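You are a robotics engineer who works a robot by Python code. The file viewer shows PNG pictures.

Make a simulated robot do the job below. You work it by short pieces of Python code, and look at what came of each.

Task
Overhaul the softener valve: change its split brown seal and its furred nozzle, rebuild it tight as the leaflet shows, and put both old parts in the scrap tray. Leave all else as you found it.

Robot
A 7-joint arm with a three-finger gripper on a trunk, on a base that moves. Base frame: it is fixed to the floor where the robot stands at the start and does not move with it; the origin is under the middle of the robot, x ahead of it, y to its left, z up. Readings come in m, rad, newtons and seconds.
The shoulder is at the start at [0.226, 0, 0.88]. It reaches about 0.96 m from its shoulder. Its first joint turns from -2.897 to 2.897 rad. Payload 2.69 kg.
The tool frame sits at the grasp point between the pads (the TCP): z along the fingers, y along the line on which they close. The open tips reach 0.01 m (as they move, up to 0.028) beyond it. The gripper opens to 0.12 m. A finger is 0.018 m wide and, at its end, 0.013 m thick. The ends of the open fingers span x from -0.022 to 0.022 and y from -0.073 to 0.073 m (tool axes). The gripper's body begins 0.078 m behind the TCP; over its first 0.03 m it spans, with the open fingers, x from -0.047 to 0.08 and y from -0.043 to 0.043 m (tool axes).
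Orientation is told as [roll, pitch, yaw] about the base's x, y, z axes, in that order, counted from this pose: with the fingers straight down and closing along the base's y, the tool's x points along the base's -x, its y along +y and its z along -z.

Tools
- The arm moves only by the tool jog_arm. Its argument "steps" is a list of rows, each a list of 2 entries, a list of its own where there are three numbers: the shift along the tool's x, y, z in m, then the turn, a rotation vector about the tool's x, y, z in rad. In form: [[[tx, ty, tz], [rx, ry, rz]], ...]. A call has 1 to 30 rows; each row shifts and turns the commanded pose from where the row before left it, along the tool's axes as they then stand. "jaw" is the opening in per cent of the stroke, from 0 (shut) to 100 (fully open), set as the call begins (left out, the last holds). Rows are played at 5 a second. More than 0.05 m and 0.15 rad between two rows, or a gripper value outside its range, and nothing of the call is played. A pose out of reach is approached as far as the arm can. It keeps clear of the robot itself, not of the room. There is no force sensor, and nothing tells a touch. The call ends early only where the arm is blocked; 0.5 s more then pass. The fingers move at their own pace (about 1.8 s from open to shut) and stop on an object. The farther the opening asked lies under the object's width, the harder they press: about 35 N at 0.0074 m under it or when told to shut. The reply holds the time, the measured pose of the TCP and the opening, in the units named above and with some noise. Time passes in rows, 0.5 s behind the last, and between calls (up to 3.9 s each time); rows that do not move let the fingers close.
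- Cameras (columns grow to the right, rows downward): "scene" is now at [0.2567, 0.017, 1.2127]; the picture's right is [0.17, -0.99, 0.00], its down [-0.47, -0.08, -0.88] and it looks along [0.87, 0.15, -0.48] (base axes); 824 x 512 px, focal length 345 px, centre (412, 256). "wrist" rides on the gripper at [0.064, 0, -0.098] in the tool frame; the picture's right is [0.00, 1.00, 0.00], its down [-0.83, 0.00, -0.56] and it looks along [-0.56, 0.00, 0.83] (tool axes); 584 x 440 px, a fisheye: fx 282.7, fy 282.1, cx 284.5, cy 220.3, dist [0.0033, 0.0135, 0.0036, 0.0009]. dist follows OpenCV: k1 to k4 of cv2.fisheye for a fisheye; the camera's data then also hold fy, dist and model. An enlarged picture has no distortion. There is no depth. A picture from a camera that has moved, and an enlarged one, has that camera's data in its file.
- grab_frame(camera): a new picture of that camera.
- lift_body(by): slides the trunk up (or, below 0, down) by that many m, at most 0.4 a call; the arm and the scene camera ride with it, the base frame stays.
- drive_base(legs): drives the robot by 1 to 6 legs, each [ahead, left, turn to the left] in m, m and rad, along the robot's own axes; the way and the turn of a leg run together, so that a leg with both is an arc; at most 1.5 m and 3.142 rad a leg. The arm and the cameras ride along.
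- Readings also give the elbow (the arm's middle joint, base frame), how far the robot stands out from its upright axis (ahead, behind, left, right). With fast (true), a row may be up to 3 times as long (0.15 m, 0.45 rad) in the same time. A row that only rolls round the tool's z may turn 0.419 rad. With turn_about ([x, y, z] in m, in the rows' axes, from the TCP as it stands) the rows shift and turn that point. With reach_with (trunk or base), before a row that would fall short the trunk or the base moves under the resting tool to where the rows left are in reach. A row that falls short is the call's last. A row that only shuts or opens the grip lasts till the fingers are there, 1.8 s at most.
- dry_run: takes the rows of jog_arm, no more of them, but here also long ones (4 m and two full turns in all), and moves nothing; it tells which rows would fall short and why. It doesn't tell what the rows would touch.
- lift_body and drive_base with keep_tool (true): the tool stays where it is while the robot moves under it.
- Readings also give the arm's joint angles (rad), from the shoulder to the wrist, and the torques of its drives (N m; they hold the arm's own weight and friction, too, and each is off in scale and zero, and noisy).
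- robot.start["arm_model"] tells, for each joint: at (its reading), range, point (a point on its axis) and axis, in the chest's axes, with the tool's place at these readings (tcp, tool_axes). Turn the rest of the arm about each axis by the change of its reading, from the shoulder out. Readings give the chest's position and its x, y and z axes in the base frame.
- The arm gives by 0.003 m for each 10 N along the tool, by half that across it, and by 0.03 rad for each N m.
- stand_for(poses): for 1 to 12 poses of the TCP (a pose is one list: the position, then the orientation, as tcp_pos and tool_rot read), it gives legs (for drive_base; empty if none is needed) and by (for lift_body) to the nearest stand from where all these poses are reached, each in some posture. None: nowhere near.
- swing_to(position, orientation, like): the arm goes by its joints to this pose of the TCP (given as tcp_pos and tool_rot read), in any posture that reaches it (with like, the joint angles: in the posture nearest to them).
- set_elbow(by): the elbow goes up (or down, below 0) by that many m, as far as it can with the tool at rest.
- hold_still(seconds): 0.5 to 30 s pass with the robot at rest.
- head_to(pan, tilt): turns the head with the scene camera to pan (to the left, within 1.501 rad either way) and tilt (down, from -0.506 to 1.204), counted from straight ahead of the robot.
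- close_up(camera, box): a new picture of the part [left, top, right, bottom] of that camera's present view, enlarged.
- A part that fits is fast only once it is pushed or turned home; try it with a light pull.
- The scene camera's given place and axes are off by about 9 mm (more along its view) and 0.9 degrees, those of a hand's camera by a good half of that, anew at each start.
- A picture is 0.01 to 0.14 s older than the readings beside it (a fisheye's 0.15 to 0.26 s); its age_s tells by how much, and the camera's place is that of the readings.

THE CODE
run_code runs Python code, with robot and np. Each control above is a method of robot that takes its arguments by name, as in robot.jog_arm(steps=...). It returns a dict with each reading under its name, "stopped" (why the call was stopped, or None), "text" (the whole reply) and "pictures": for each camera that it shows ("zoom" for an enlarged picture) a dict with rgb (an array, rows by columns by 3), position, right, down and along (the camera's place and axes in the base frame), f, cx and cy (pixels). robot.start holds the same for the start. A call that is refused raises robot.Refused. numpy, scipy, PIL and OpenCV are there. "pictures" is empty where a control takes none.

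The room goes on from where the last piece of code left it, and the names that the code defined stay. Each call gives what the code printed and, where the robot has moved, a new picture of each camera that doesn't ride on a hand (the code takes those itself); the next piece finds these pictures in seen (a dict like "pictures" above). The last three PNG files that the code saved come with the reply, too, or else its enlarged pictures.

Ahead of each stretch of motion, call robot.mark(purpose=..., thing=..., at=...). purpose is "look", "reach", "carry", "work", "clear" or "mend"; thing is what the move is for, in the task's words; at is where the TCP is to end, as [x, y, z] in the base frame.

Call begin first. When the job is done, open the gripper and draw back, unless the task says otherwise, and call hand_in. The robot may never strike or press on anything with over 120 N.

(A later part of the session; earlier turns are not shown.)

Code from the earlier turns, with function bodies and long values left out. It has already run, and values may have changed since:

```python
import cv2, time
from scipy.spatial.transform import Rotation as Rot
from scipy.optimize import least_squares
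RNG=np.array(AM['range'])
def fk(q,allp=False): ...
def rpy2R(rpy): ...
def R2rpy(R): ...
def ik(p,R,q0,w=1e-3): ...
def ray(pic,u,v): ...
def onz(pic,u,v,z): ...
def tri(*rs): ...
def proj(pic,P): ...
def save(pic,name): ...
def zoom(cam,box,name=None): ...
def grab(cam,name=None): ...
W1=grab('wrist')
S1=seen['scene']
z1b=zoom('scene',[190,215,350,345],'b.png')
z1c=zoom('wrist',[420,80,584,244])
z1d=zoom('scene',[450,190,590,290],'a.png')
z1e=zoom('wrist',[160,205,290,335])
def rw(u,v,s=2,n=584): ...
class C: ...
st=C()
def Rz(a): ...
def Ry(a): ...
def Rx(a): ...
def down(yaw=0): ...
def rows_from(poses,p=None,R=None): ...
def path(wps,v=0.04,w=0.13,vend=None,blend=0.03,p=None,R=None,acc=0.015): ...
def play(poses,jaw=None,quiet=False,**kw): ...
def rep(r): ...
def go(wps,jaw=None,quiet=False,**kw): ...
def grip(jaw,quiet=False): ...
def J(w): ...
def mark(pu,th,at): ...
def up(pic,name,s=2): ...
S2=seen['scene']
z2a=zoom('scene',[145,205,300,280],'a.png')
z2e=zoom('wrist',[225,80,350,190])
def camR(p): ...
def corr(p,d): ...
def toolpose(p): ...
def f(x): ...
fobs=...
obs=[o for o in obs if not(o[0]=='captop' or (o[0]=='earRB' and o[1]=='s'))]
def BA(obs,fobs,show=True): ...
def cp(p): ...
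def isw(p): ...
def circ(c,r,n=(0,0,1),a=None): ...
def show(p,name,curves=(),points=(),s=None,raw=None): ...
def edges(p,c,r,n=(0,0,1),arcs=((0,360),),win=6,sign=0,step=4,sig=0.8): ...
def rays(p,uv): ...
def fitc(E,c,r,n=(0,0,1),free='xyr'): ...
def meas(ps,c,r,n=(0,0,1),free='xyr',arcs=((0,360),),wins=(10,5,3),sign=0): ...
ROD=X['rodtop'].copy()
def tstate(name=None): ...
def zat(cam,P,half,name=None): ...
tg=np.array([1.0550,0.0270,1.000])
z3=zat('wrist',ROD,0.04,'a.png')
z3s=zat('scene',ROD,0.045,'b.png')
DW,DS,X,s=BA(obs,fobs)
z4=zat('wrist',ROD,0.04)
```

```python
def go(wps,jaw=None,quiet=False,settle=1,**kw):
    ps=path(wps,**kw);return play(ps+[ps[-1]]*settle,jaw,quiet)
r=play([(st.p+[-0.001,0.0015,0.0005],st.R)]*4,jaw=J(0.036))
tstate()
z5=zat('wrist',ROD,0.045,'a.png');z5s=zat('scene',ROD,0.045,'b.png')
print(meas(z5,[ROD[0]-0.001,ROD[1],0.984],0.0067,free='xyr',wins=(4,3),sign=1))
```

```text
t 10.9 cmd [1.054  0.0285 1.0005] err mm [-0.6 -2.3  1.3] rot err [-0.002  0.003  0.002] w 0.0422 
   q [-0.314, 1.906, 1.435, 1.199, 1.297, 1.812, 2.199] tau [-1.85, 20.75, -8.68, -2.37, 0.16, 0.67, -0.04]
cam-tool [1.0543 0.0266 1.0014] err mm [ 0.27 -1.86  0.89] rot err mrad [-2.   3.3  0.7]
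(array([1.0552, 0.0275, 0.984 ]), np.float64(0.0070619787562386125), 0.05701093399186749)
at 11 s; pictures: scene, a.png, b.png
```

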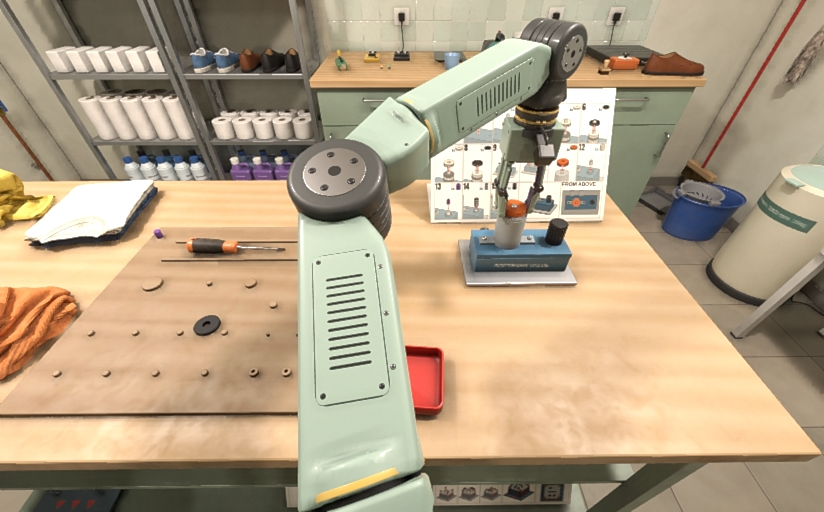

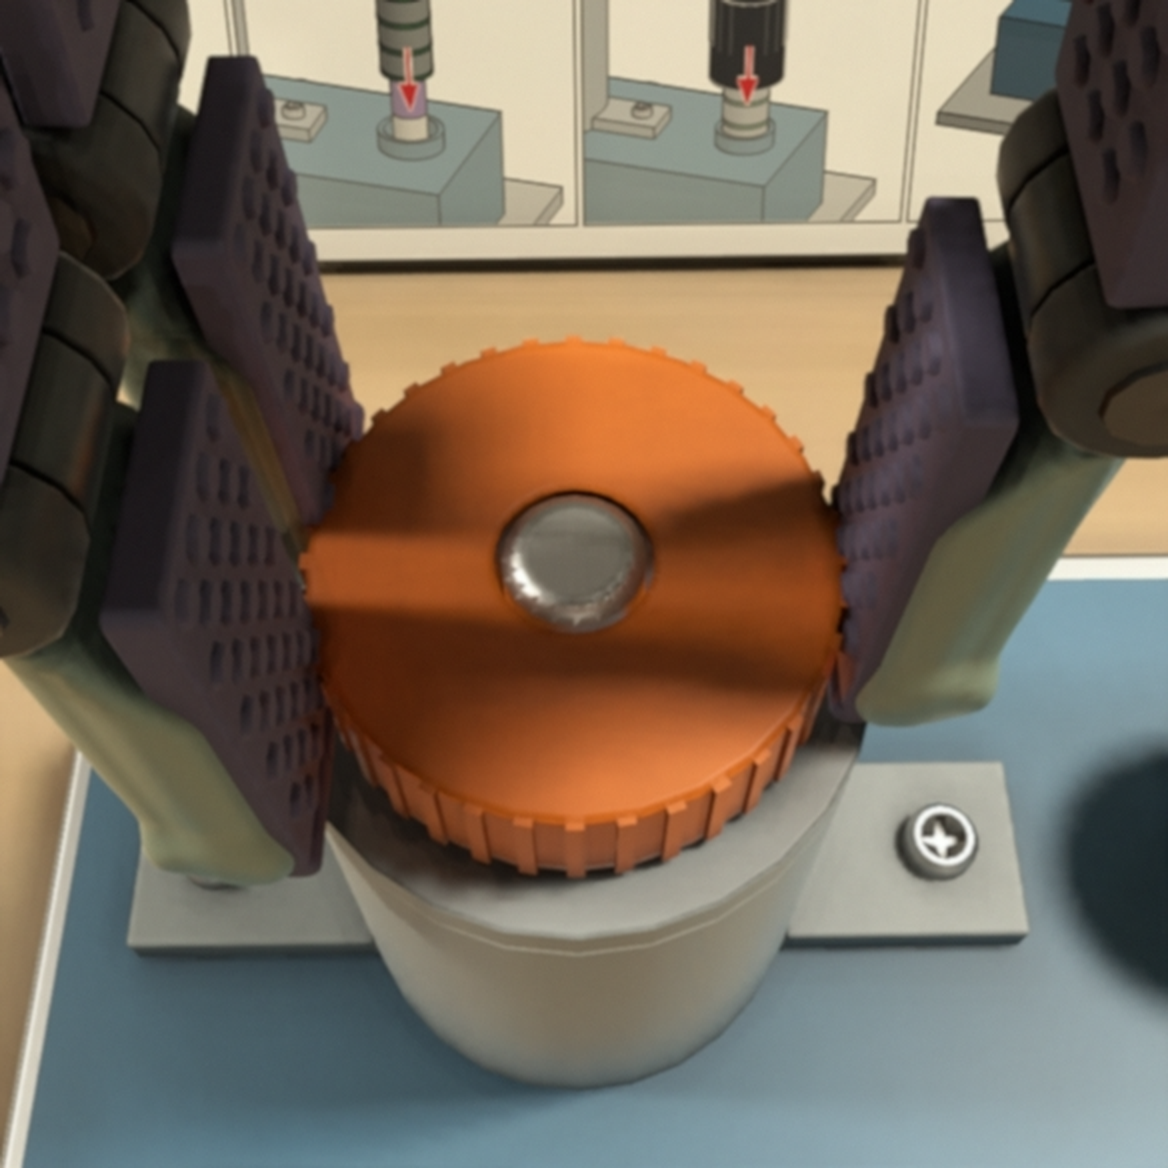

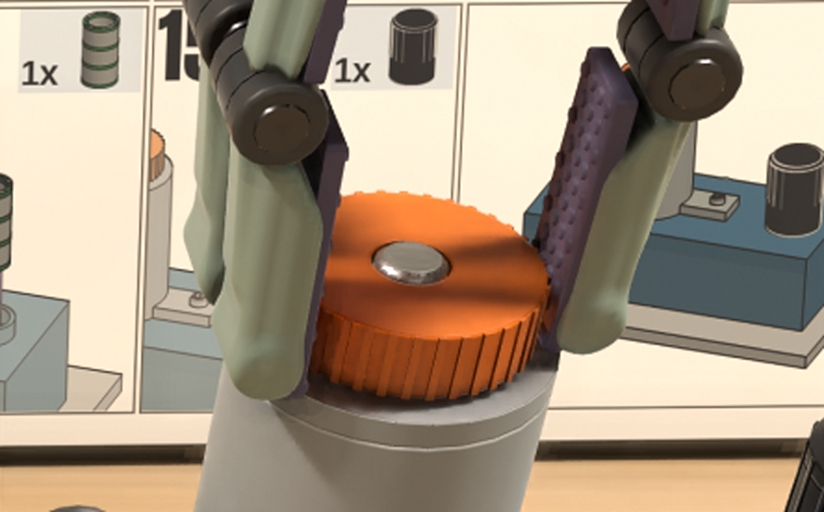

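```python
for n,u in [('rodtop',(578,553)),('scrR',(941,839)),('earLF',(128,947)),('earRF',(1028,934)),('earRB',(1003,762))]:
    print(n,X[n],onz(cp(z5),*rw(*u),X[n][2]))
for p,R,r in st.log:
    q=np.array(r['joint angles']);pp,RR=fk(q);print(p,r['tcp_pos'],pp+r['chest position'],R2rpy(RR),r['tool_rot'])
for z in (z2e,z3,z5): tp,tR=toolpose(z);print(tp,R2rpy(tR))
```

```text
rodtop [1.055  0.0264 0.984 ] [1.056  0.0272 0.984 ]
scrR [ 1.0545 -0.0191  0.9076] [ 1.0542 -0.0186  0.9076]
earLF [1.0418 0.0819 0.9043] [1.0418 0.0836 0.9043]
earRF [ 1.0434 -0.0289  0.9048] [ 1.0431 -0.0287  0.9048]
earRB [ 1.0654 -0.0291  0.9041] [ 1.0656 -0.029   0.9041]
[1.0626 0.027  1.05  ] [1.063, 0.0249, 1.052] [1.0627 0.025  1.052 ] [ 0.0006  0.0056 -0.0019] [0.003, 0.006, -0.003]
[1.055 0.027 1.   ] [1.055, 0.0256, 1.0003] [1.0557 0.0247 1.0007] [ 0.0002  0.0043 -0.0017] [0.0, 0.003, -0.001]
[1.054  0.0285 1.0005] [1.0534, 0.0262, 1.0018] [1.0535 0.0257 1.0021] [-0.0013  0.0023  0.0009] [-0.002, 0.003, 0.002]
[1.0633 0.026  1.0507] [ 0.002   0.0066 -0.0028]
[1.0555 0.0251 0.9989] [ 0.002   0.0058 -0.0026]
[1.0543 0.0266 1.0014] [-0.002   0.0033  0.0007]
at 11 s; pictures: none, as the robot has not moved
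```

```python
for n,u in [('rodtop',(577,551)),('scrR',(941,839)),('earLF',(128,947)),('earRF',(1028,934)),('earRB',(1003,762))]: obs.append((n,'w',z5,rw(*u)))
obs+=[('rodtop','s',z3s,(407,260))]
SIG={}
def key(p): return tuple(np.round(p['position'],4))
SIG[key(z2e)]=(0.004,0.005);SIG[key(z3)]=(0.0015,0.002)
def BA(obs,fobs,show=True):
    names=sorted({o[0] for o in obs});X0=np.array([tri(*[ray(o[2],*o[3]) for o in obs if o[0]==n])[0] for n in names])
    pics={id(o[2]):(o[1],o[2]) for o in obs}
    ks=sorted({key(p) for c_,p in pics.values() if c_=='w'});nk=len(ks)
    sg=np.array([[SIG.get(k,(0.0004,0.0008))[0]]*3+[SIG.get(k,(0.0004,0.0008))[1]]*3 for k in ks])
    def f(x):
        dw,ds=x[:6],x[6:12];a,b,c,h,zt=x[12:17];D=x[17:17+6*nk].reshape(-1,6);X=x[17+6*nk:].reshape(-1,3);res=[]
        Q={k:corr(p,dw+D[ks.index(key(p))] if c_=='w' else ds) for k,(c_,p) in pics.items()}
        for n,c_,p,uv in obs:
            res+=list((proj(Q[id(p)],X[names.index(n)])[0]-uv)/(0.8 if c_=='w' else 1.2))
        P=np.array([[-a,h,zt],[-b,h,zt],[b,h,zt],[a,h,zt],[-c,-h,zt],[c,-h,zt]])
        for i,c_,p,uv,T in fobs:
            res+=list((proj(corr(p,dw if c_=='w' else ds),T[0]+T[1]@P[i])[0]-uv)/(0.7 if c_=='w' else 3))
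        res+=list(dw[:3]/0.004)+list(dw[3:]/0.007)+list(ds[:3]/0.007)+list(ds[3:]/0.012)+[(a-0.022)/0.0005,(c-0.009)/0.0005,(h-0.029)/0.0007,(zt-0.0265)/0.001]+list((D/sg).ravel())
        return np.array(res)
    s=least_squares(f,np.r_[np.zeros(12),0.022,0.004,0.009,0.029,0.026,np.zeros(6*nk),X0.ravel()],loss='soft_l1',f_scale=2,x_scale=0.001)
    X=dict(zip(names,s.x[17+6*nk:].reshape(-1,3)))
    if show:
        print(s.cost,s.x[:6],s.x[6:12],s.x[12:17]);[print(k,v) for k,v in X.items()]
        for k,d in zip(ks,s.x[17:17+6*nk].reshape(-1,6)): print(np.array(k),np.round(d*1e3,1))
        for o,r_ in zip(obs+fobs,s.fun[:2*len(obs+fobs)].reshape(-1,2)):
            if abs(r_).max()>1.8: print('res',o[0],o[1],r_)
    return s.x[:6],s.x[6:12],X,s
DW,DS,X,s=BA(obs,fobs)
```

```text
18.711565282593263 [-0.0007  0.0029  0.0055  0.0069 -0.0086  0.003 ] [-0.0014 -0.0028 -0.0011  0.0021  0.002  -0.0025] [0.022  0.0041 0.0088 0.0296 0.0263]
bodyBL [1.0935 0.0923 0.8994]
bodyFL [1.0144 0.0916 0.8992]
bodyFR [ 1.0162 -0.0925  0.8998]
earLB [1.0649 0.0821 0.9055]
earLF [1.0434 0.0821 0.9048]
earRB [ 1.0659 -0.0273  0.9061]
earRF [ 1.0443 -0.0273  0.9062]
holdA [0.7933 0.4071 0.8567]
holdB [0.7936 0.4573 0.8555]
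peg1 [0.7925 0.5313 0.8536]
peg2 [0.867  0.5318 0.8538]
plateFL [0.9854 0.1106 0.8498]
plateFR [ 0.9875 -0.1077  0.8501]
rodtop [1.0553 0.0271 0.9847]
scrL [1.0542 0.0721 0.9088]
scrR [ 1.0552 -0.0175  0.9089]
tabR [ 0.6841 -0.3231  0.8383]
[ 0.459  -0.1008  1.1349] [ 0.1  0.1  0.  -0.2  0.2 -0.2]
[0.7235 0.117  1.2745] [-0.  -0.2 -0.1  0.5 -0.2  0.2]
[0.9911 0.0268 1.1001] [-0.1 -0.   0.1 -0.2 -0.2  0.1]
[0.9926 0.0251 1.0978] [ 0.6  1.3  0.  -0.   0.7 -1.1]
[1.0005 0.026  1.1496] [ 0.7  0.8 -2.6  3.6 -0.2  1.4]
at 11 s; pictures: none, as the robot has not moved
```

```python
ROD=X['rodtop'].copy()
mark('work','orange wheel',st.p+[0,0,0.005])
r=go([st.p+[0,0,0.005]],v=0.002)
tstate()
z6=zat('wrist',ROD,0.045,'a.png');z6s=zat('scene',ROD-[0,0,0.05],0.10,'b.png')
```

```text
t 11.8 cmd [1.054  0.0285 1.0055] err mm [ 0.6 -1.8 -0.3] rot err [-0.007  0.001  0.   ] w 0.0422 
   q [-0.316, 1.909, 1.431, 1.194, 1.293, 1.813, 2.204] tau [-2.06, 21.79, -8.35, -2.6, 0.33, 0.84, 0.01]
cam-tool [1.0548 0.0261 1.006 ] err mm [ 0.78 -2.44  0.46] rot err mrad [-6.2  2.2 -0.4]
at 12 s; pictures: scene, a.png, b.png
```

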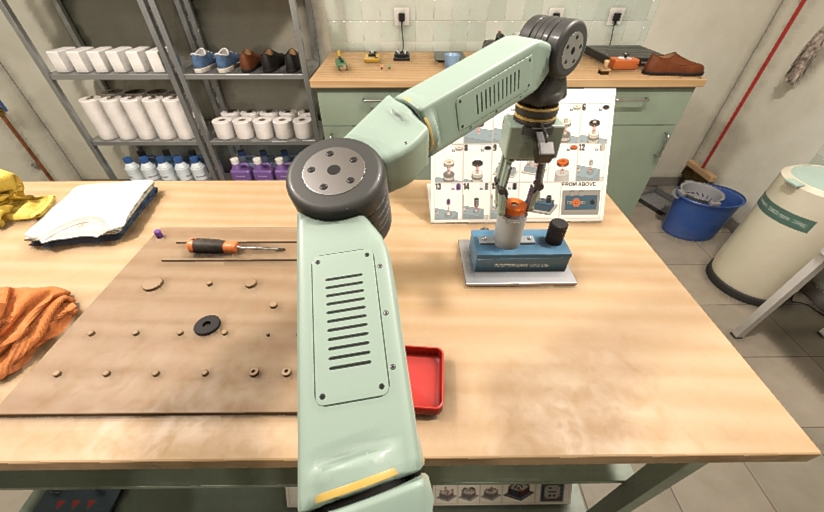

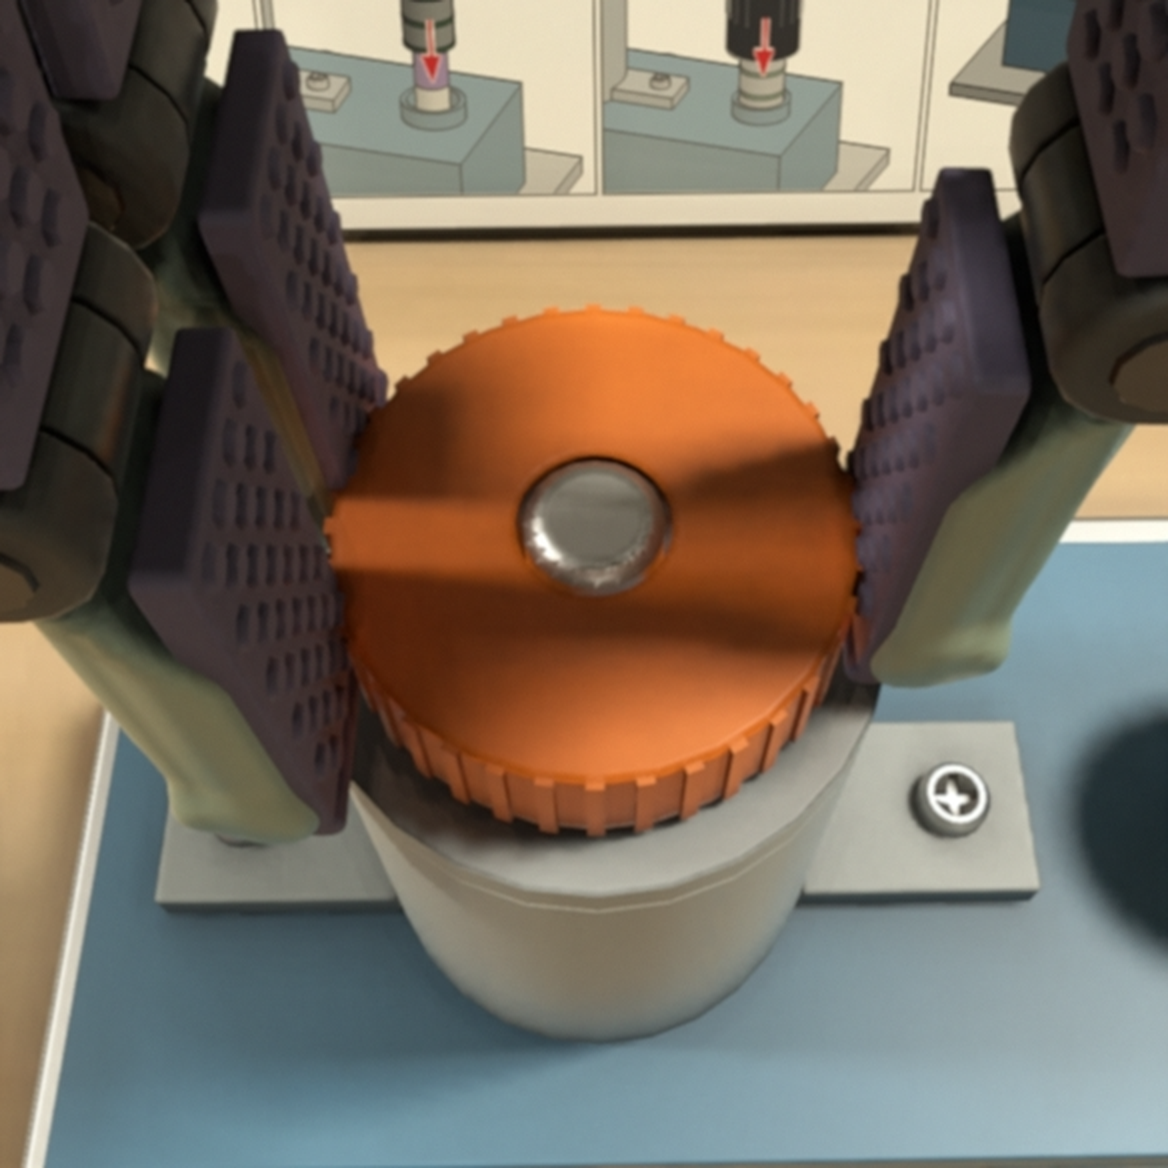

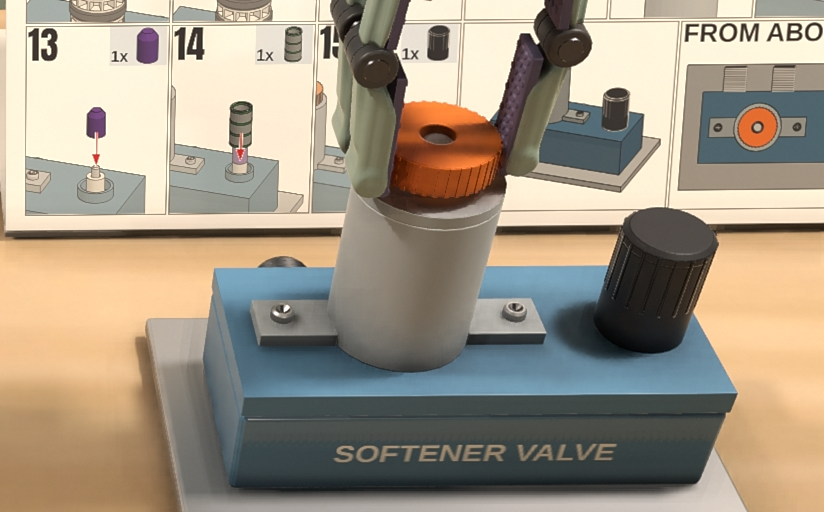

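```python
def ease(ps,n=2):
    # finish with small rows so that the arm has settled when pictures are taken
    P1,Q1=ps[-1];P0,Q0_=(ps[-2] if len(ps)>1 else (st.p,st.R))
    d=P1-P0;rv=Rot.from_matrix(Q1@Q0_.T).as_rotvec();L=max(np.linalg.norm(d),np.linalg.norm(rv)*0.1,1e-9)
    out=list(ps[:-1])
    for rem in [0.0005,0.00015][-n:] if n else []:
        f=min(rem/L,rem/0.001*0.8);out.append((P1-d*f,Rot.from_rotvec(-rv*f).as_matrix()@Q1))
    return out+[ps[-1]]
def go(wps,jaw=None,quiet=False,settle=2,**kw):
    ps=ease(path(wps,**kw),settle);st.n=len(ps);return play(ps,jaw,quiet)
GW=dict(p=np.array([1.054,0.0285,1.0005]))
PW=np.array([0.93,-0.13,0.8685])
mark('carry','orange wheel',PW)
t0=st.last['time_s']
r=go([[1.054,0.028,1.04],[0.97,-0.07,1.02],PW+[0,0,0.06],PW+[0,0,0.012]],blend=[0.015,0.06,0.04])
print(st.n,r['time_s']-t0)
tp,tR=tstate()
z7=zat('wrist',tp-[0,0,0.025],0.06,'a.png');z7s=zat('scene',tp-[0,0,0.03],0.07,'b.png')
```

```text
t 14.3 cmd [ 0.93   -0.13    0.8805] err mm [-1.4 -2.4  1.2] rot err [-0.001  0.001  0.001] w 0.0422 
   q [-0.112, 1.81, 1.564, 1.527, 1.33, 1.585, 1.723] tau [-0.37, 19.04, -10.13, -2.39, -0.03, -0.01, -0.03]
12 2.5
cam-tool [ 0.9293 -0.1321  0.8831] err mm [-0.7  -2.1   2.61] rot err mrad [-3.4  3.1  0.6]
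at 14 s; pictures: scene, a.png, b.png
```

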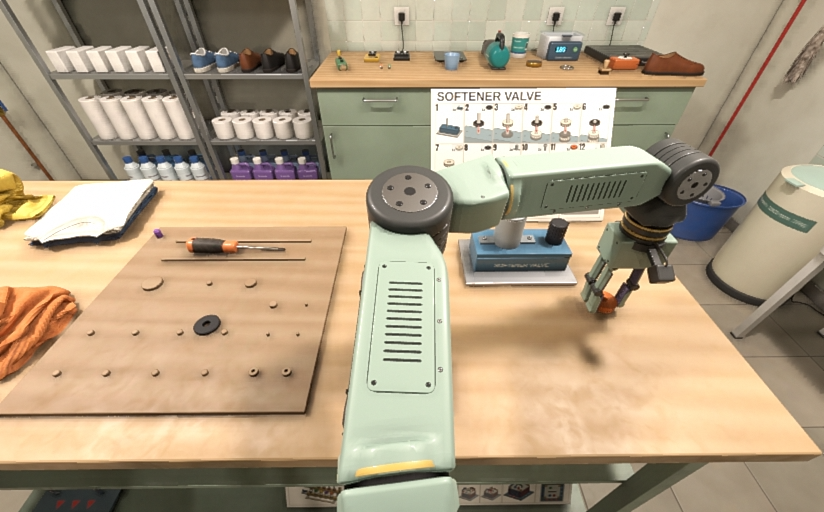

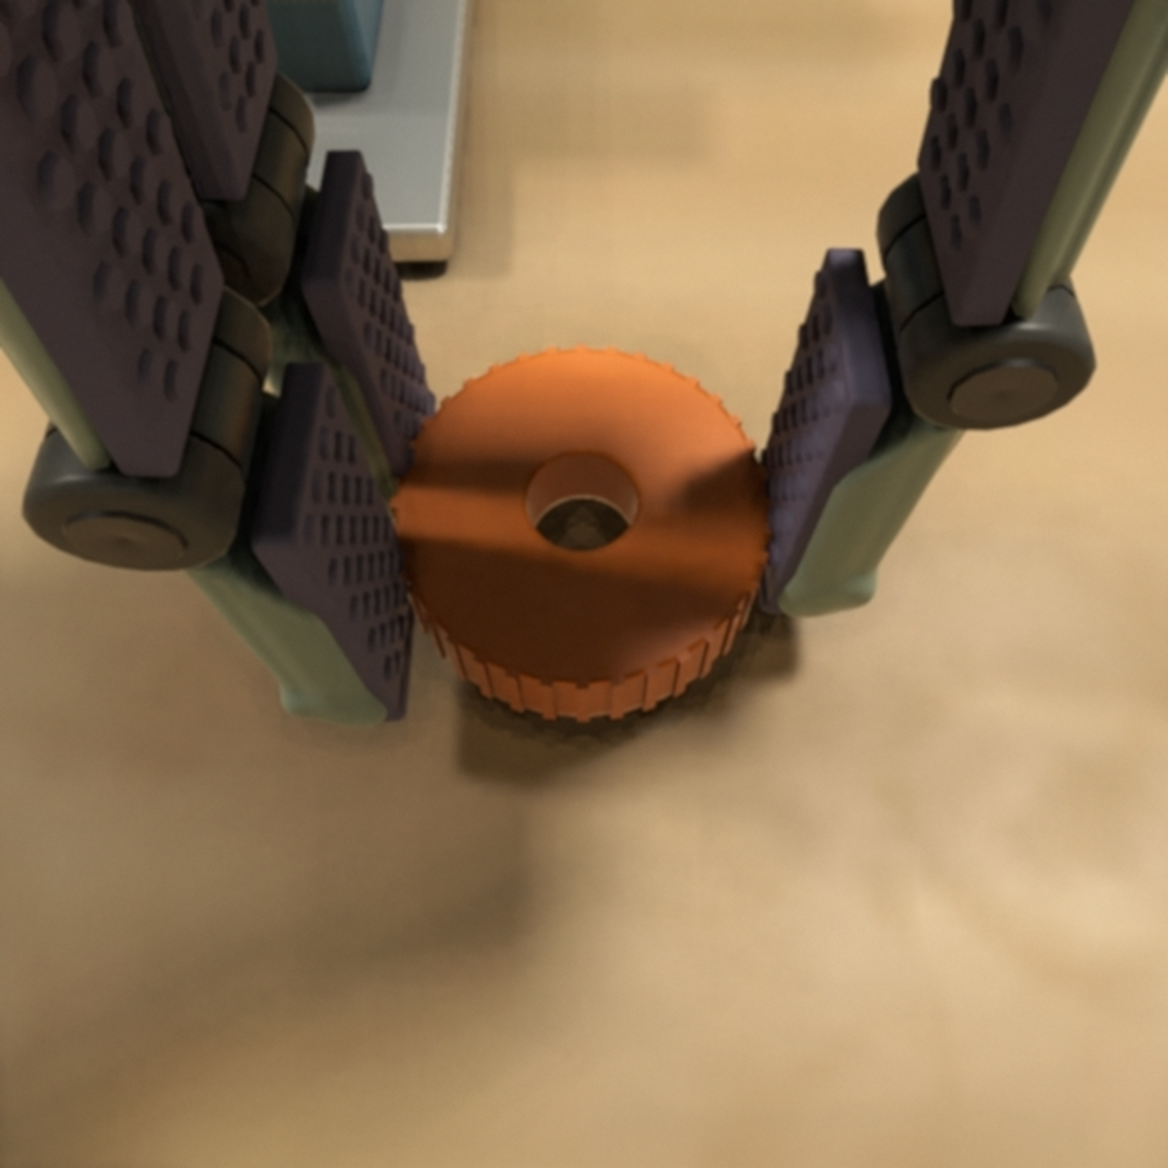

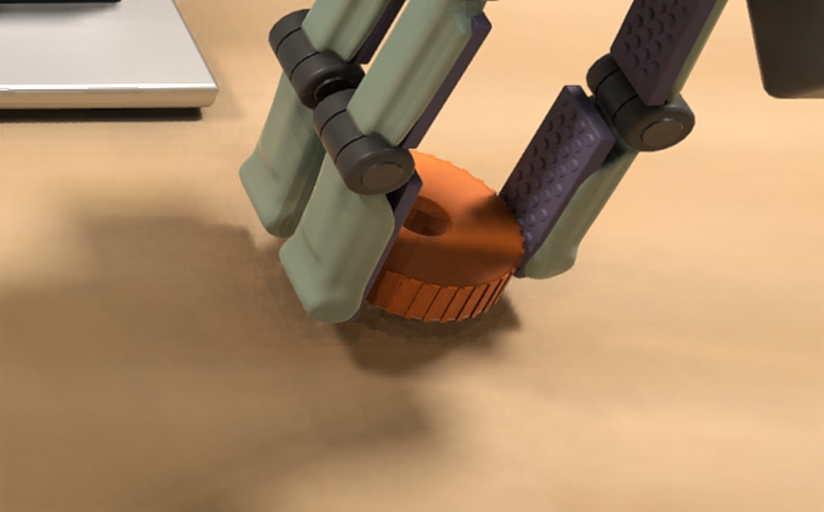

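```python
print(X['plateFR'],onz(cp(z7),*rw(444,228),X['plateFR'][2]),tri(ray(cp(z7),*rw(444,228)),ray(cp(z7s),214,88)))
def onx(p,u,v,x):
    o,d=ray(cp(p),u,v);return o+d*(x-o[0])/d[0]
for x in (0.9875,0.9895,0.9915): print(x,onx(z7,*rw(420,261),x),onx(z7,*rw(420,277),x),onx(z7s,150,106,x),onx(z7s,150,121,x))
print(tri(ray(cp(z7),*rw(444,276)),ray(cp(z7s),202,120)))
def intool(p,P): tp,tR=toolpose(p);return tR.T@(np.array(P)-tp)
for z in (z5,z6,z7):
    tp,tR=toolpose(z)
    c,r_,e=meas(z,tp+tR@[0,0,0.018],0.0222,n=-tR[:,2],free='xyz',wins=(10,6,4),arcs=((-50,50),(130,230)),sign=0)
    print(intool(z,c),e)
    c,r_,e=meas(z,tp+tR@[0,0,0.017],0.0222,n=-tR[:,2],free='xy',wins=(14,6,4),arcs=((-50,50),),sign=0)
    print(intool(z,c),e)
zoom('scene',[428,85,618,150],'a.png');
```

```text
[ 0.9875 -0.1077  0.8501] [ 0.9868 -0.1087  0.8501] (array([ 0.9894, -0.1082,  0.8479]), array([0.0005, 0.0005]))
0.9875 [ 0.9875 -0.1036  0.8411] [ 0.9875 -0.103   0.8369] [ 0.9875 -0.0922  0.8438] [ 0.9875 -0.0939  0.8382]
0.9895 [ 0.9895 -0.1031  0.8387] [ 0.9895 -0.1025  0.8344] [ 0.9895 -0.0935  0.8417] [ 0.9895 -0.0952  0.8361]
0.9915 [ 0.9915 -0.1026  0.8363] [ 0.9915 -0.102   0.832 ] [ 0.9915 -0.0949  0.8397] [ 0.9915 -0.0966  0.8341]
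(array([ 0.987 , -0.1072,  0.8385]), array([0.0005, 0.0005]))
[-0.0001  0.0009  0.0165] 0.13607165029849363
[-0.0005  0.0009  0.017 ] 0.10593067350029434
[-0.0007  0.0009  0.0173] 0.1545133381823799
[-0.0005  0.0009  0.017 ] 0.1005226475994693
[-0.001   0.0009  0.0176] 0.1237725990239514
[-0.0006  0.0009  0.017 ] 0.13570423094035056
at 14 s; pictures: a.png
```

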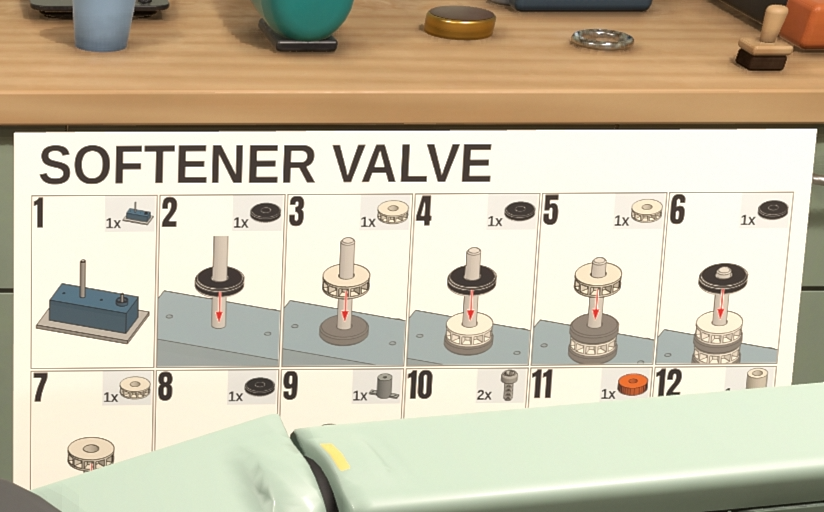

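```python
r=go([[0.93,-0.13,0.8648]],v=0.008)
print(st.n)
tp,tR=tstate()
z8=zat('wrist',tp-[0,0,0.025],0.06,'a.png');z8s=zat('scene',tp-[0,0,0.03],0.05,'b.png')
```

```text
t 15.4 cmd [ 0.93   -0.13    0.8648] err mm [-0.5 -0.2  4.4] rot err [-0.003  0.001  0.003] w 0.0422 
   q [-0.115, 1.792, 1.581, 1.539, 1.347, 1.566, 1.717] tau [-0.65, 17.78, -8.34, -1.75, -0.13, 0.43, -0.04]
5
cam-tool [ 0.9296 -0.13    0.8679] err mm [-0.38 -0.05  3.12] rot err mrad [-2.7  2.9  1.9]
at 15 s; pictures: scene, a.png, b.png
```

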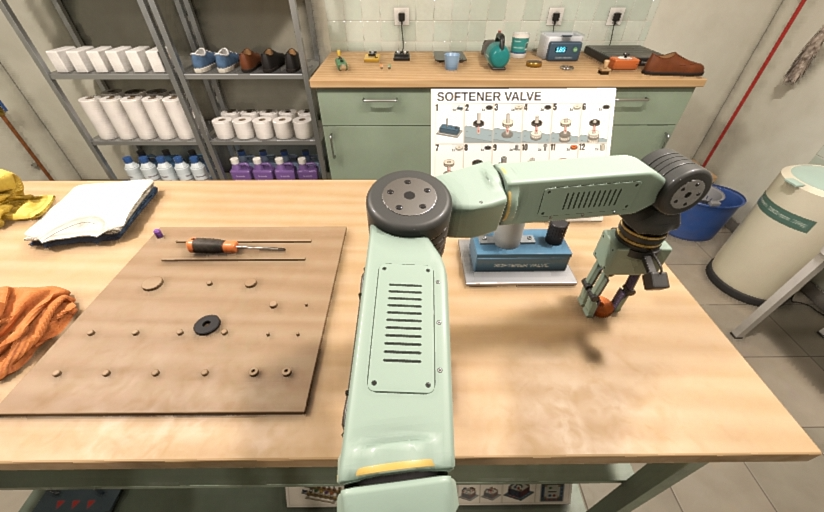

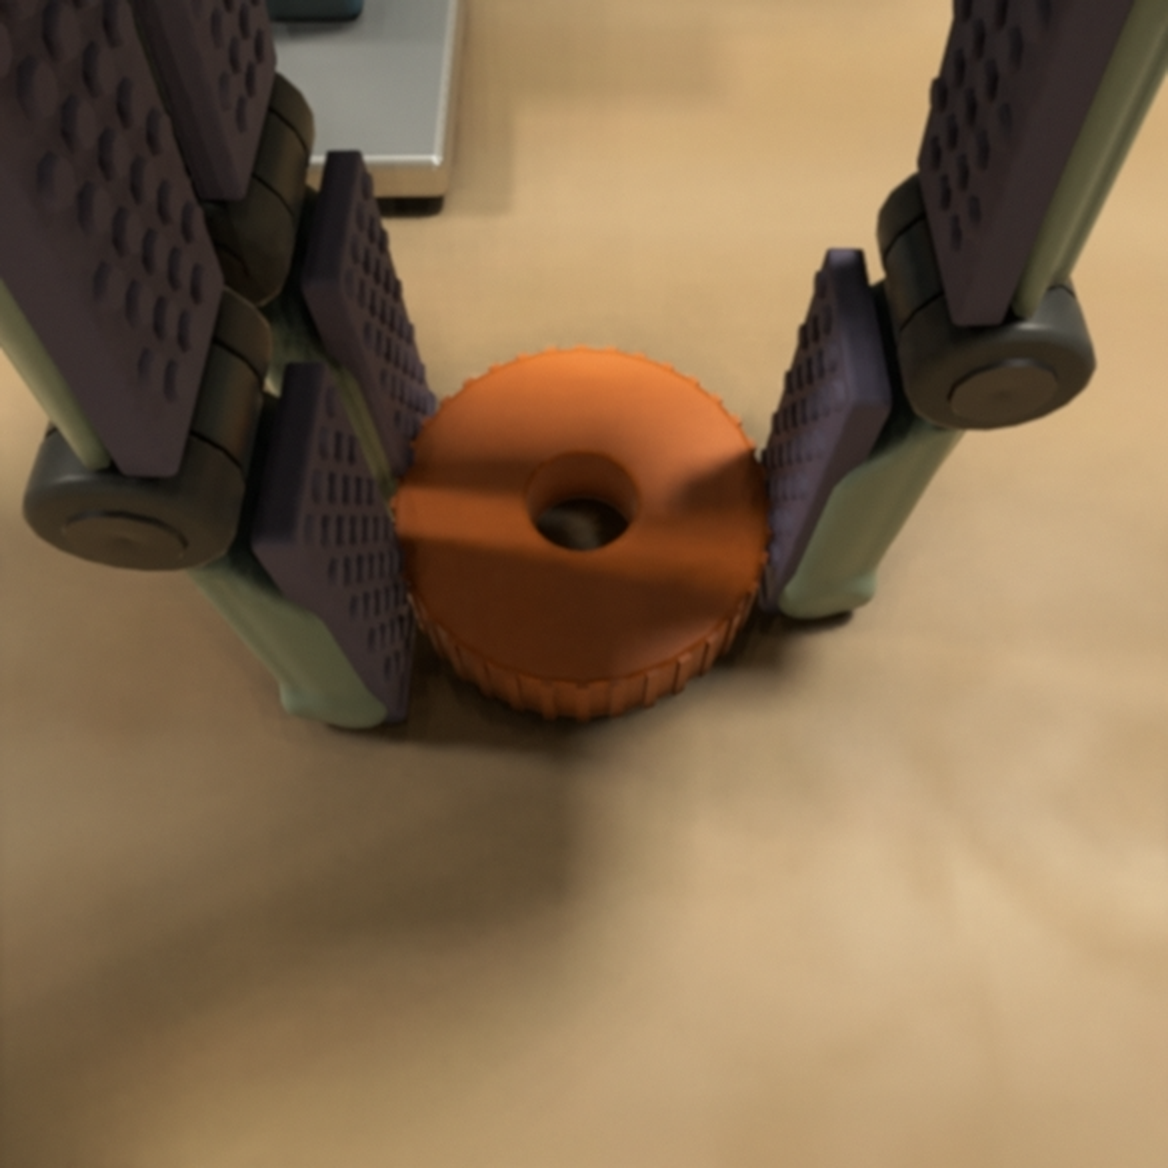

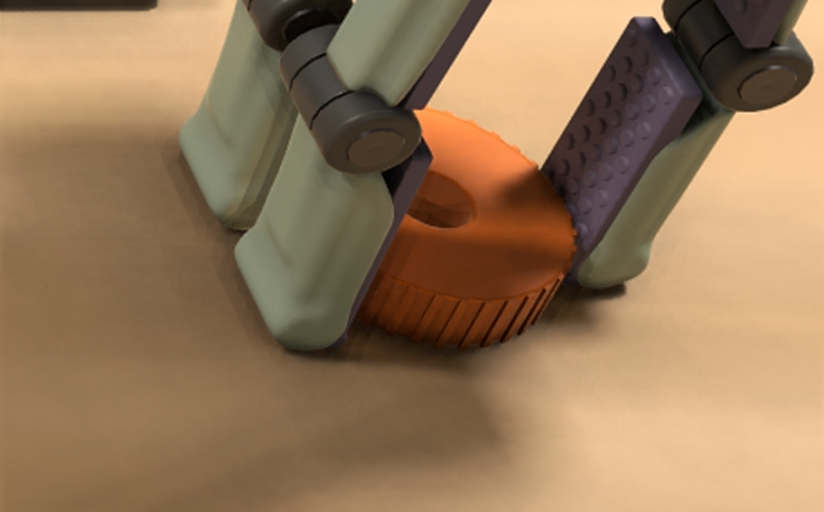

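```python
PARK={'wheel':dict(cmd=st.p.copy(),tool=tp.copy())}
ZT=0.8395
for z in (0.858,0.862,0.866):
    print(z,[onz(cp(z2a),*u,z) for u in [(220,272),(262,272),(415,279),(492,283)]])
print('tip',onz(cp(z2a),748,293,0.852),'nozzle',onz(cp(z2a),80,225,0.846),'rails',onz(cp(z2a),165,250,0.85),onz(cp(z2a),86,345,0.85))
print('board corner',tri(ray(cp(S2),304.5,412),ray(cp(z1c),*rw(735,397))),tri(ray(cp(z1b),713,47),ray(cp(W1),583.5-370/2,439.5-319/2)))
def drvR(psi,th):
    h=np.array([np.cos(psi),np.sin(psi),0]);dn=np.array([0,0,-1.])
    z=np.cos(th)*dn+np.sin(th)*h;x=-np.sin(th)*dn+np.cos(th)*h
    return np.c_[x,np.cross(z,x),z]
def ikm(p,R,q0):
    # IK that keeps away from limits
    mid=RNG.mean(1);half=(RNG[:,1]-RNG[:,0])/2
    def f(q):
        pp,RR=fk(q)
        return np.r_[pp-p,0.3*Rot.from_matrix(RR@R.T).as_rotvec(),2e-3*(q-q0),1e-3*((q-mid)/half)**8]
    s=least_squares(f,np.clip(q0,RNG[:,0]+1e-3,RNG[:,1]-1e-3),bounds=(RNG[:,0],RNG[:,1]))
    return s.x,np.linalg.norm(s.fun[:6])
th=np.radians(72);tipT=np.array([-0.15*np.sin(th),0,0.019+0.15*np.cos(th)])
for chest in ([0.3893,0.2157,1.02],[0.43,0.36,1.02]):
  for S in ([1.055,0.072,0.906],[1.055,-0.018,0.906]):
    print(chest,S)
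    R=drvR(np.radians(-30),th);qc,e=ikm(np.array(S)-R@tipT-chest,R,np.array([-0.5,1.9,1.3,1.8,1.3,0.8,1.5]))
    out={}
    for sg in (1,-1):
        q=qc.copy()
        for k in range(0,10):
            psi=-30+sg*15*k;R=drvR(np.radians(psi),th);q,e=ikm(np.array(S)-R@tipT-chest,R,q)
            if e>2e-3: break
            out[psi]=q
    for psi in sorted(out)[::2]: print(psi,np.round(out[psi],2),np.round(fk(out[psi],True)[2][3]+chest,2))
    print(min(out),max(out))
```

```text
0.858 [array([1.0897, 0.7034, 0.858 ]), array([1.0898, 0.6864, 0.858 ]), array([1.0856, 0.6226, 0.858 ]), array([1.0832, 0.5905, 0.858 ])]
0.862 [array([1.0849, 0.6993, 0.862 ]), array([1.0849, 0.6824, 0.862 ]), array([1.0808, 0.6191, 0.862 ]), array([1.0784, 0.5874, 0.862 ])]
0.866 [array([1.08  , 0.6952, 0.866 ]), array([1.0801, 0.6785, 0.866 ]), array([1.0759, 0.6157, 0.866 ]), array([1.0736, 0.5842, 0.866 ])]
tip [1.0844 0.489  0.852 ] nozzle [1.1357 0.7912 0.846 ] rails [1.1138 0.7417 0.85  ] [1.054 0.742 0.85 ]
board corner (array([0.7351, 0.367 , 0.8467]), array([0.0006, 0.0006])) (array([1.1693, 0.37  , 0.8497]), array([0.0009, 0.0009]))
[0.3893, 0.2157, 1.02] [1.055, 0.072, 0.906]
-120 [-0.34  1.48  0.76  0.72  0.89  2.01  1.25] [0.84 0.31 1.01]
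-90 [-0.57  1.16  0.61  1.45  1.21  1.55  0.74] [0.79 0.38 0.9 ]
-60 [-0.75  1.04  0.73  1.94  1.67  1.24  0.18] [0.74 0.42 0.86]
-30 [-0.77  1.1   0.9   2.25  2.34  1.32 -0.53] [0.75 0.43 0.88]
0 [-0.6   1.37  1.11  2.26  2.75  1.78 -1.13] [0.8  0.39 0.96]
30 [-0.39  1.98  1.53  1.96  2.34  2.01 -1.87] [0.81 0.31 1.16]
-120 30
[0.3893, 0.2157, 1.02] [1.055, -0.018, 0.906]
-120 [-0.19  1.44  0.65  0.74  1.04  1.92  1.19] [0.85 0.26 1.  ]
-90 [-0.42  1.14  0.61  1.49  1.33  1.46  0.66] [0.81 0.34 0.9 ]
-60 [-0.58  1.06  0.77  1.96  1.86  1.19  0.04] [0.78 0.37 0.87]
-30 [-0.53  1.13  0.92  2.2   2.53  1.4  -0.65] [0.79 0.36 0.89]
0 [-0.38  1.48  1.19  2.11  2.78  1.84 -1.26] [0.84 0.32 1.  ]
30 [-0.12  2.03  1.66  1.75  2.26  2.01 -1.92] [0.81 0.22 1.18]
-120 30
[0.43, 0.36, 1.02] [1.055, 0.072, 0.906]
-135 [-0.06  1.62  1.1   0.51  0.63  2.01  1.42] [0.89 0.35 1.05]
-105 [-0.29  1.18  0.61  1.38  1.21  1.56  0.78] [0.87 0.44 0.91]
-75 [-0.48  1.06  0.74  1.89  1.66  1.22  0.22] [0.83 0.49 0.87]
-45 [-0.5   1.11  0.9   2.2   2.34  1.29 -0.51] [0.83 0.5  0.88]
-15 [-0.33  1.36  1.1   2.21  2.77  1.74 -1.1 ] [0.88 0.45 0.96]
15 [-0.13  1.92  1.51  1.92  2.41  2.01 -1.8 ] [0.87 0.37 1.15]
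-135 30
[0.43, 0.36, 1.02] [1.055, -0.018, 0.906]
-120 [-0.02  1.37  0.65  0.91  1.11  1.69  1.06] [0.89 0.35 0.98]
-90 [-0.27  1.17  0.76  1.59  1.46  1.21  0.49] [0.87 0.43 0.9 ]
-60 [-0.39  1.21  0.96  1.99  2.13  1.06 -0.33] [0.86 0.47 0.91]
-30 [-0.22  1.3   1.07  2.09  2.72  1.5  -0.94] [0.88 0.41 0.94]
0 [-0.01  1.68  1.35  1.86  2.7   1.92 -1.49] [0.89 0.33 1.07]
30 [ 0.35  2.07  1.9   1.37  2.13  2.01 -1.94] [0.82 0.22 1.18]
-120 45
at 15 s; pictures: none, as the robot has not moved
```

```python
mark('clear','orange wheel',[0.92,-0.10,1.03])
r=play([(st.p+[0,0,0.002],st.R)]*2,jaw=J(0.056),quiet=True)
r=go([[0.93,-0.13,0.92],([0.91,-0.09,1.04],down(0.35))],settle=0,vend=0.015)
def lieR(az,th):
    d=np.array([np.cos(az),np.sin(az),0]);dn=np.array([0,0,-1.])
    z=np.cos(th)*d+np.sin(th)*dn;x=-np.sin(th)*d+np.cos(th)*dn
    return np.c_[x,np.cross(z,x),z]
RD=lieR(-np.pi/2,np.radians(72))
pre=np.array([1.084,0.660,0.864])-RD[:,2]*0.10
mark('reach','screwdriver',pre)
r=robot.drive_base(legs=[[0.055,0.145,0]]);print(r['text'])
ch=np.array(r['chest position'])
q,e=ikm(pre-ch,RD,np.array([-1.0,1.95,1.4,1.1,1.3,1.8,-1.6]));print(q,e,fk(q,True)[2][3]+ch)
```

```text
t 18.4 cmd [ 0.91 -0.09  1.04] err mm [-3.   0.2  4. ] rot err [-0.003 -0.003  0.001] w 0.0564 
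   q [-0.204, 2.04, 1.375, 1.484, 1.11, 1.782, 1.417] tau [0.78, 17.93, -9.02, -4.81, -0.01, 0.06, -0.07]
time_s: 24.2
tcp_pos: [0.9548, 0.0376, 1.0436]
tool_rot: [-0.002, 0.0, 0.348]
gripper_width: 0.0564
joint angles: [-0.202, 2.04, 1.377, 1.48, 1.11, 1.782, 1.419]
joint torques: [0.22, 16.75, -8.85, -4.09, -0.17, 0.11, -0.03]
elbow: [0.8563, 0.3721, 1.1856]
trunk travel left (down, up): [-0.595, 0.018]
robot x, y, heading: [0.3112, 0.3413, 0.0]
stands out: [0.693, 0.306, 0.306, 0.354]
chest position: [0.438, 0.3444, 1.0193]
chest axes: [[1.0, -0.0013, 0.0], [0.0013, 1.0, 0.0], [0.0, 0.0, 1.0]]
head pan, tilt: [0.0, 0.721]
stopped in leg 1: the robot was blocked (the scanner: something stands in the base's way); the commanded pose is now the measured one
[-0.9698  1.7857  1.4757  0.6153  1.2099  1.8927 -1.318 ] 5.0616652970645474e-05 [0.7655 0.6141 1.0993]
at 24 s; pictures: scene
```

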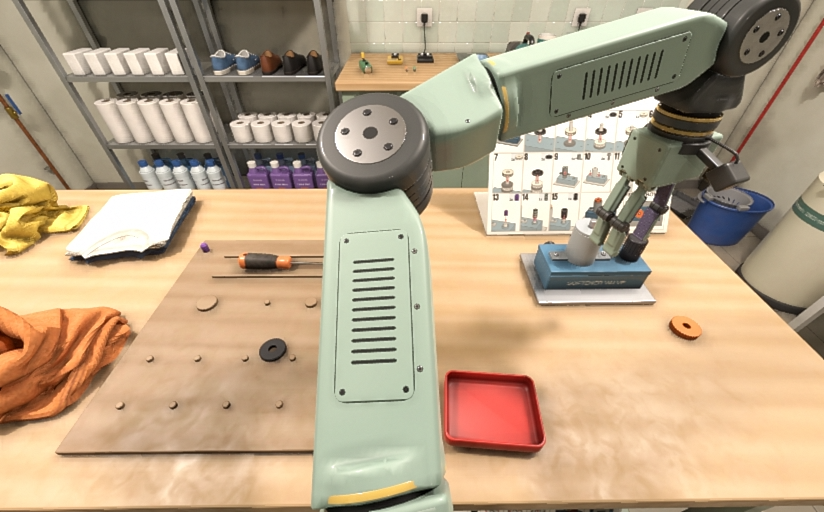

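```python
st.p=np.array(r['tcp_pos']);st.R=rpy2R(r['tool_rot']);st.last=r
S3=seen['scene']
z9s=zat('scene',[1.04,0.0,0.91],0.085);z9=zat('wrist',[1.05,0.02,0.93],0.10)
P=[X[k] for k in ['rodtop','scrL','scrR','bodyFL','bodyFR','earLF','earRF','plateFL','plateFR']]
show(z9s,'a.png',points=P);show(z9,'b.png',points=P)
d=robot.dry_run(steps=rows_from([(np.array([1.0,0.35,1.05]),down(1.8)),(np.array([1.05,0.55,1.0]),down(3.3)),(pre,RD)]));print(d['text'])
```

```text
every row is in reach
at 24 s; pictures: scene, a.png, b.png
```

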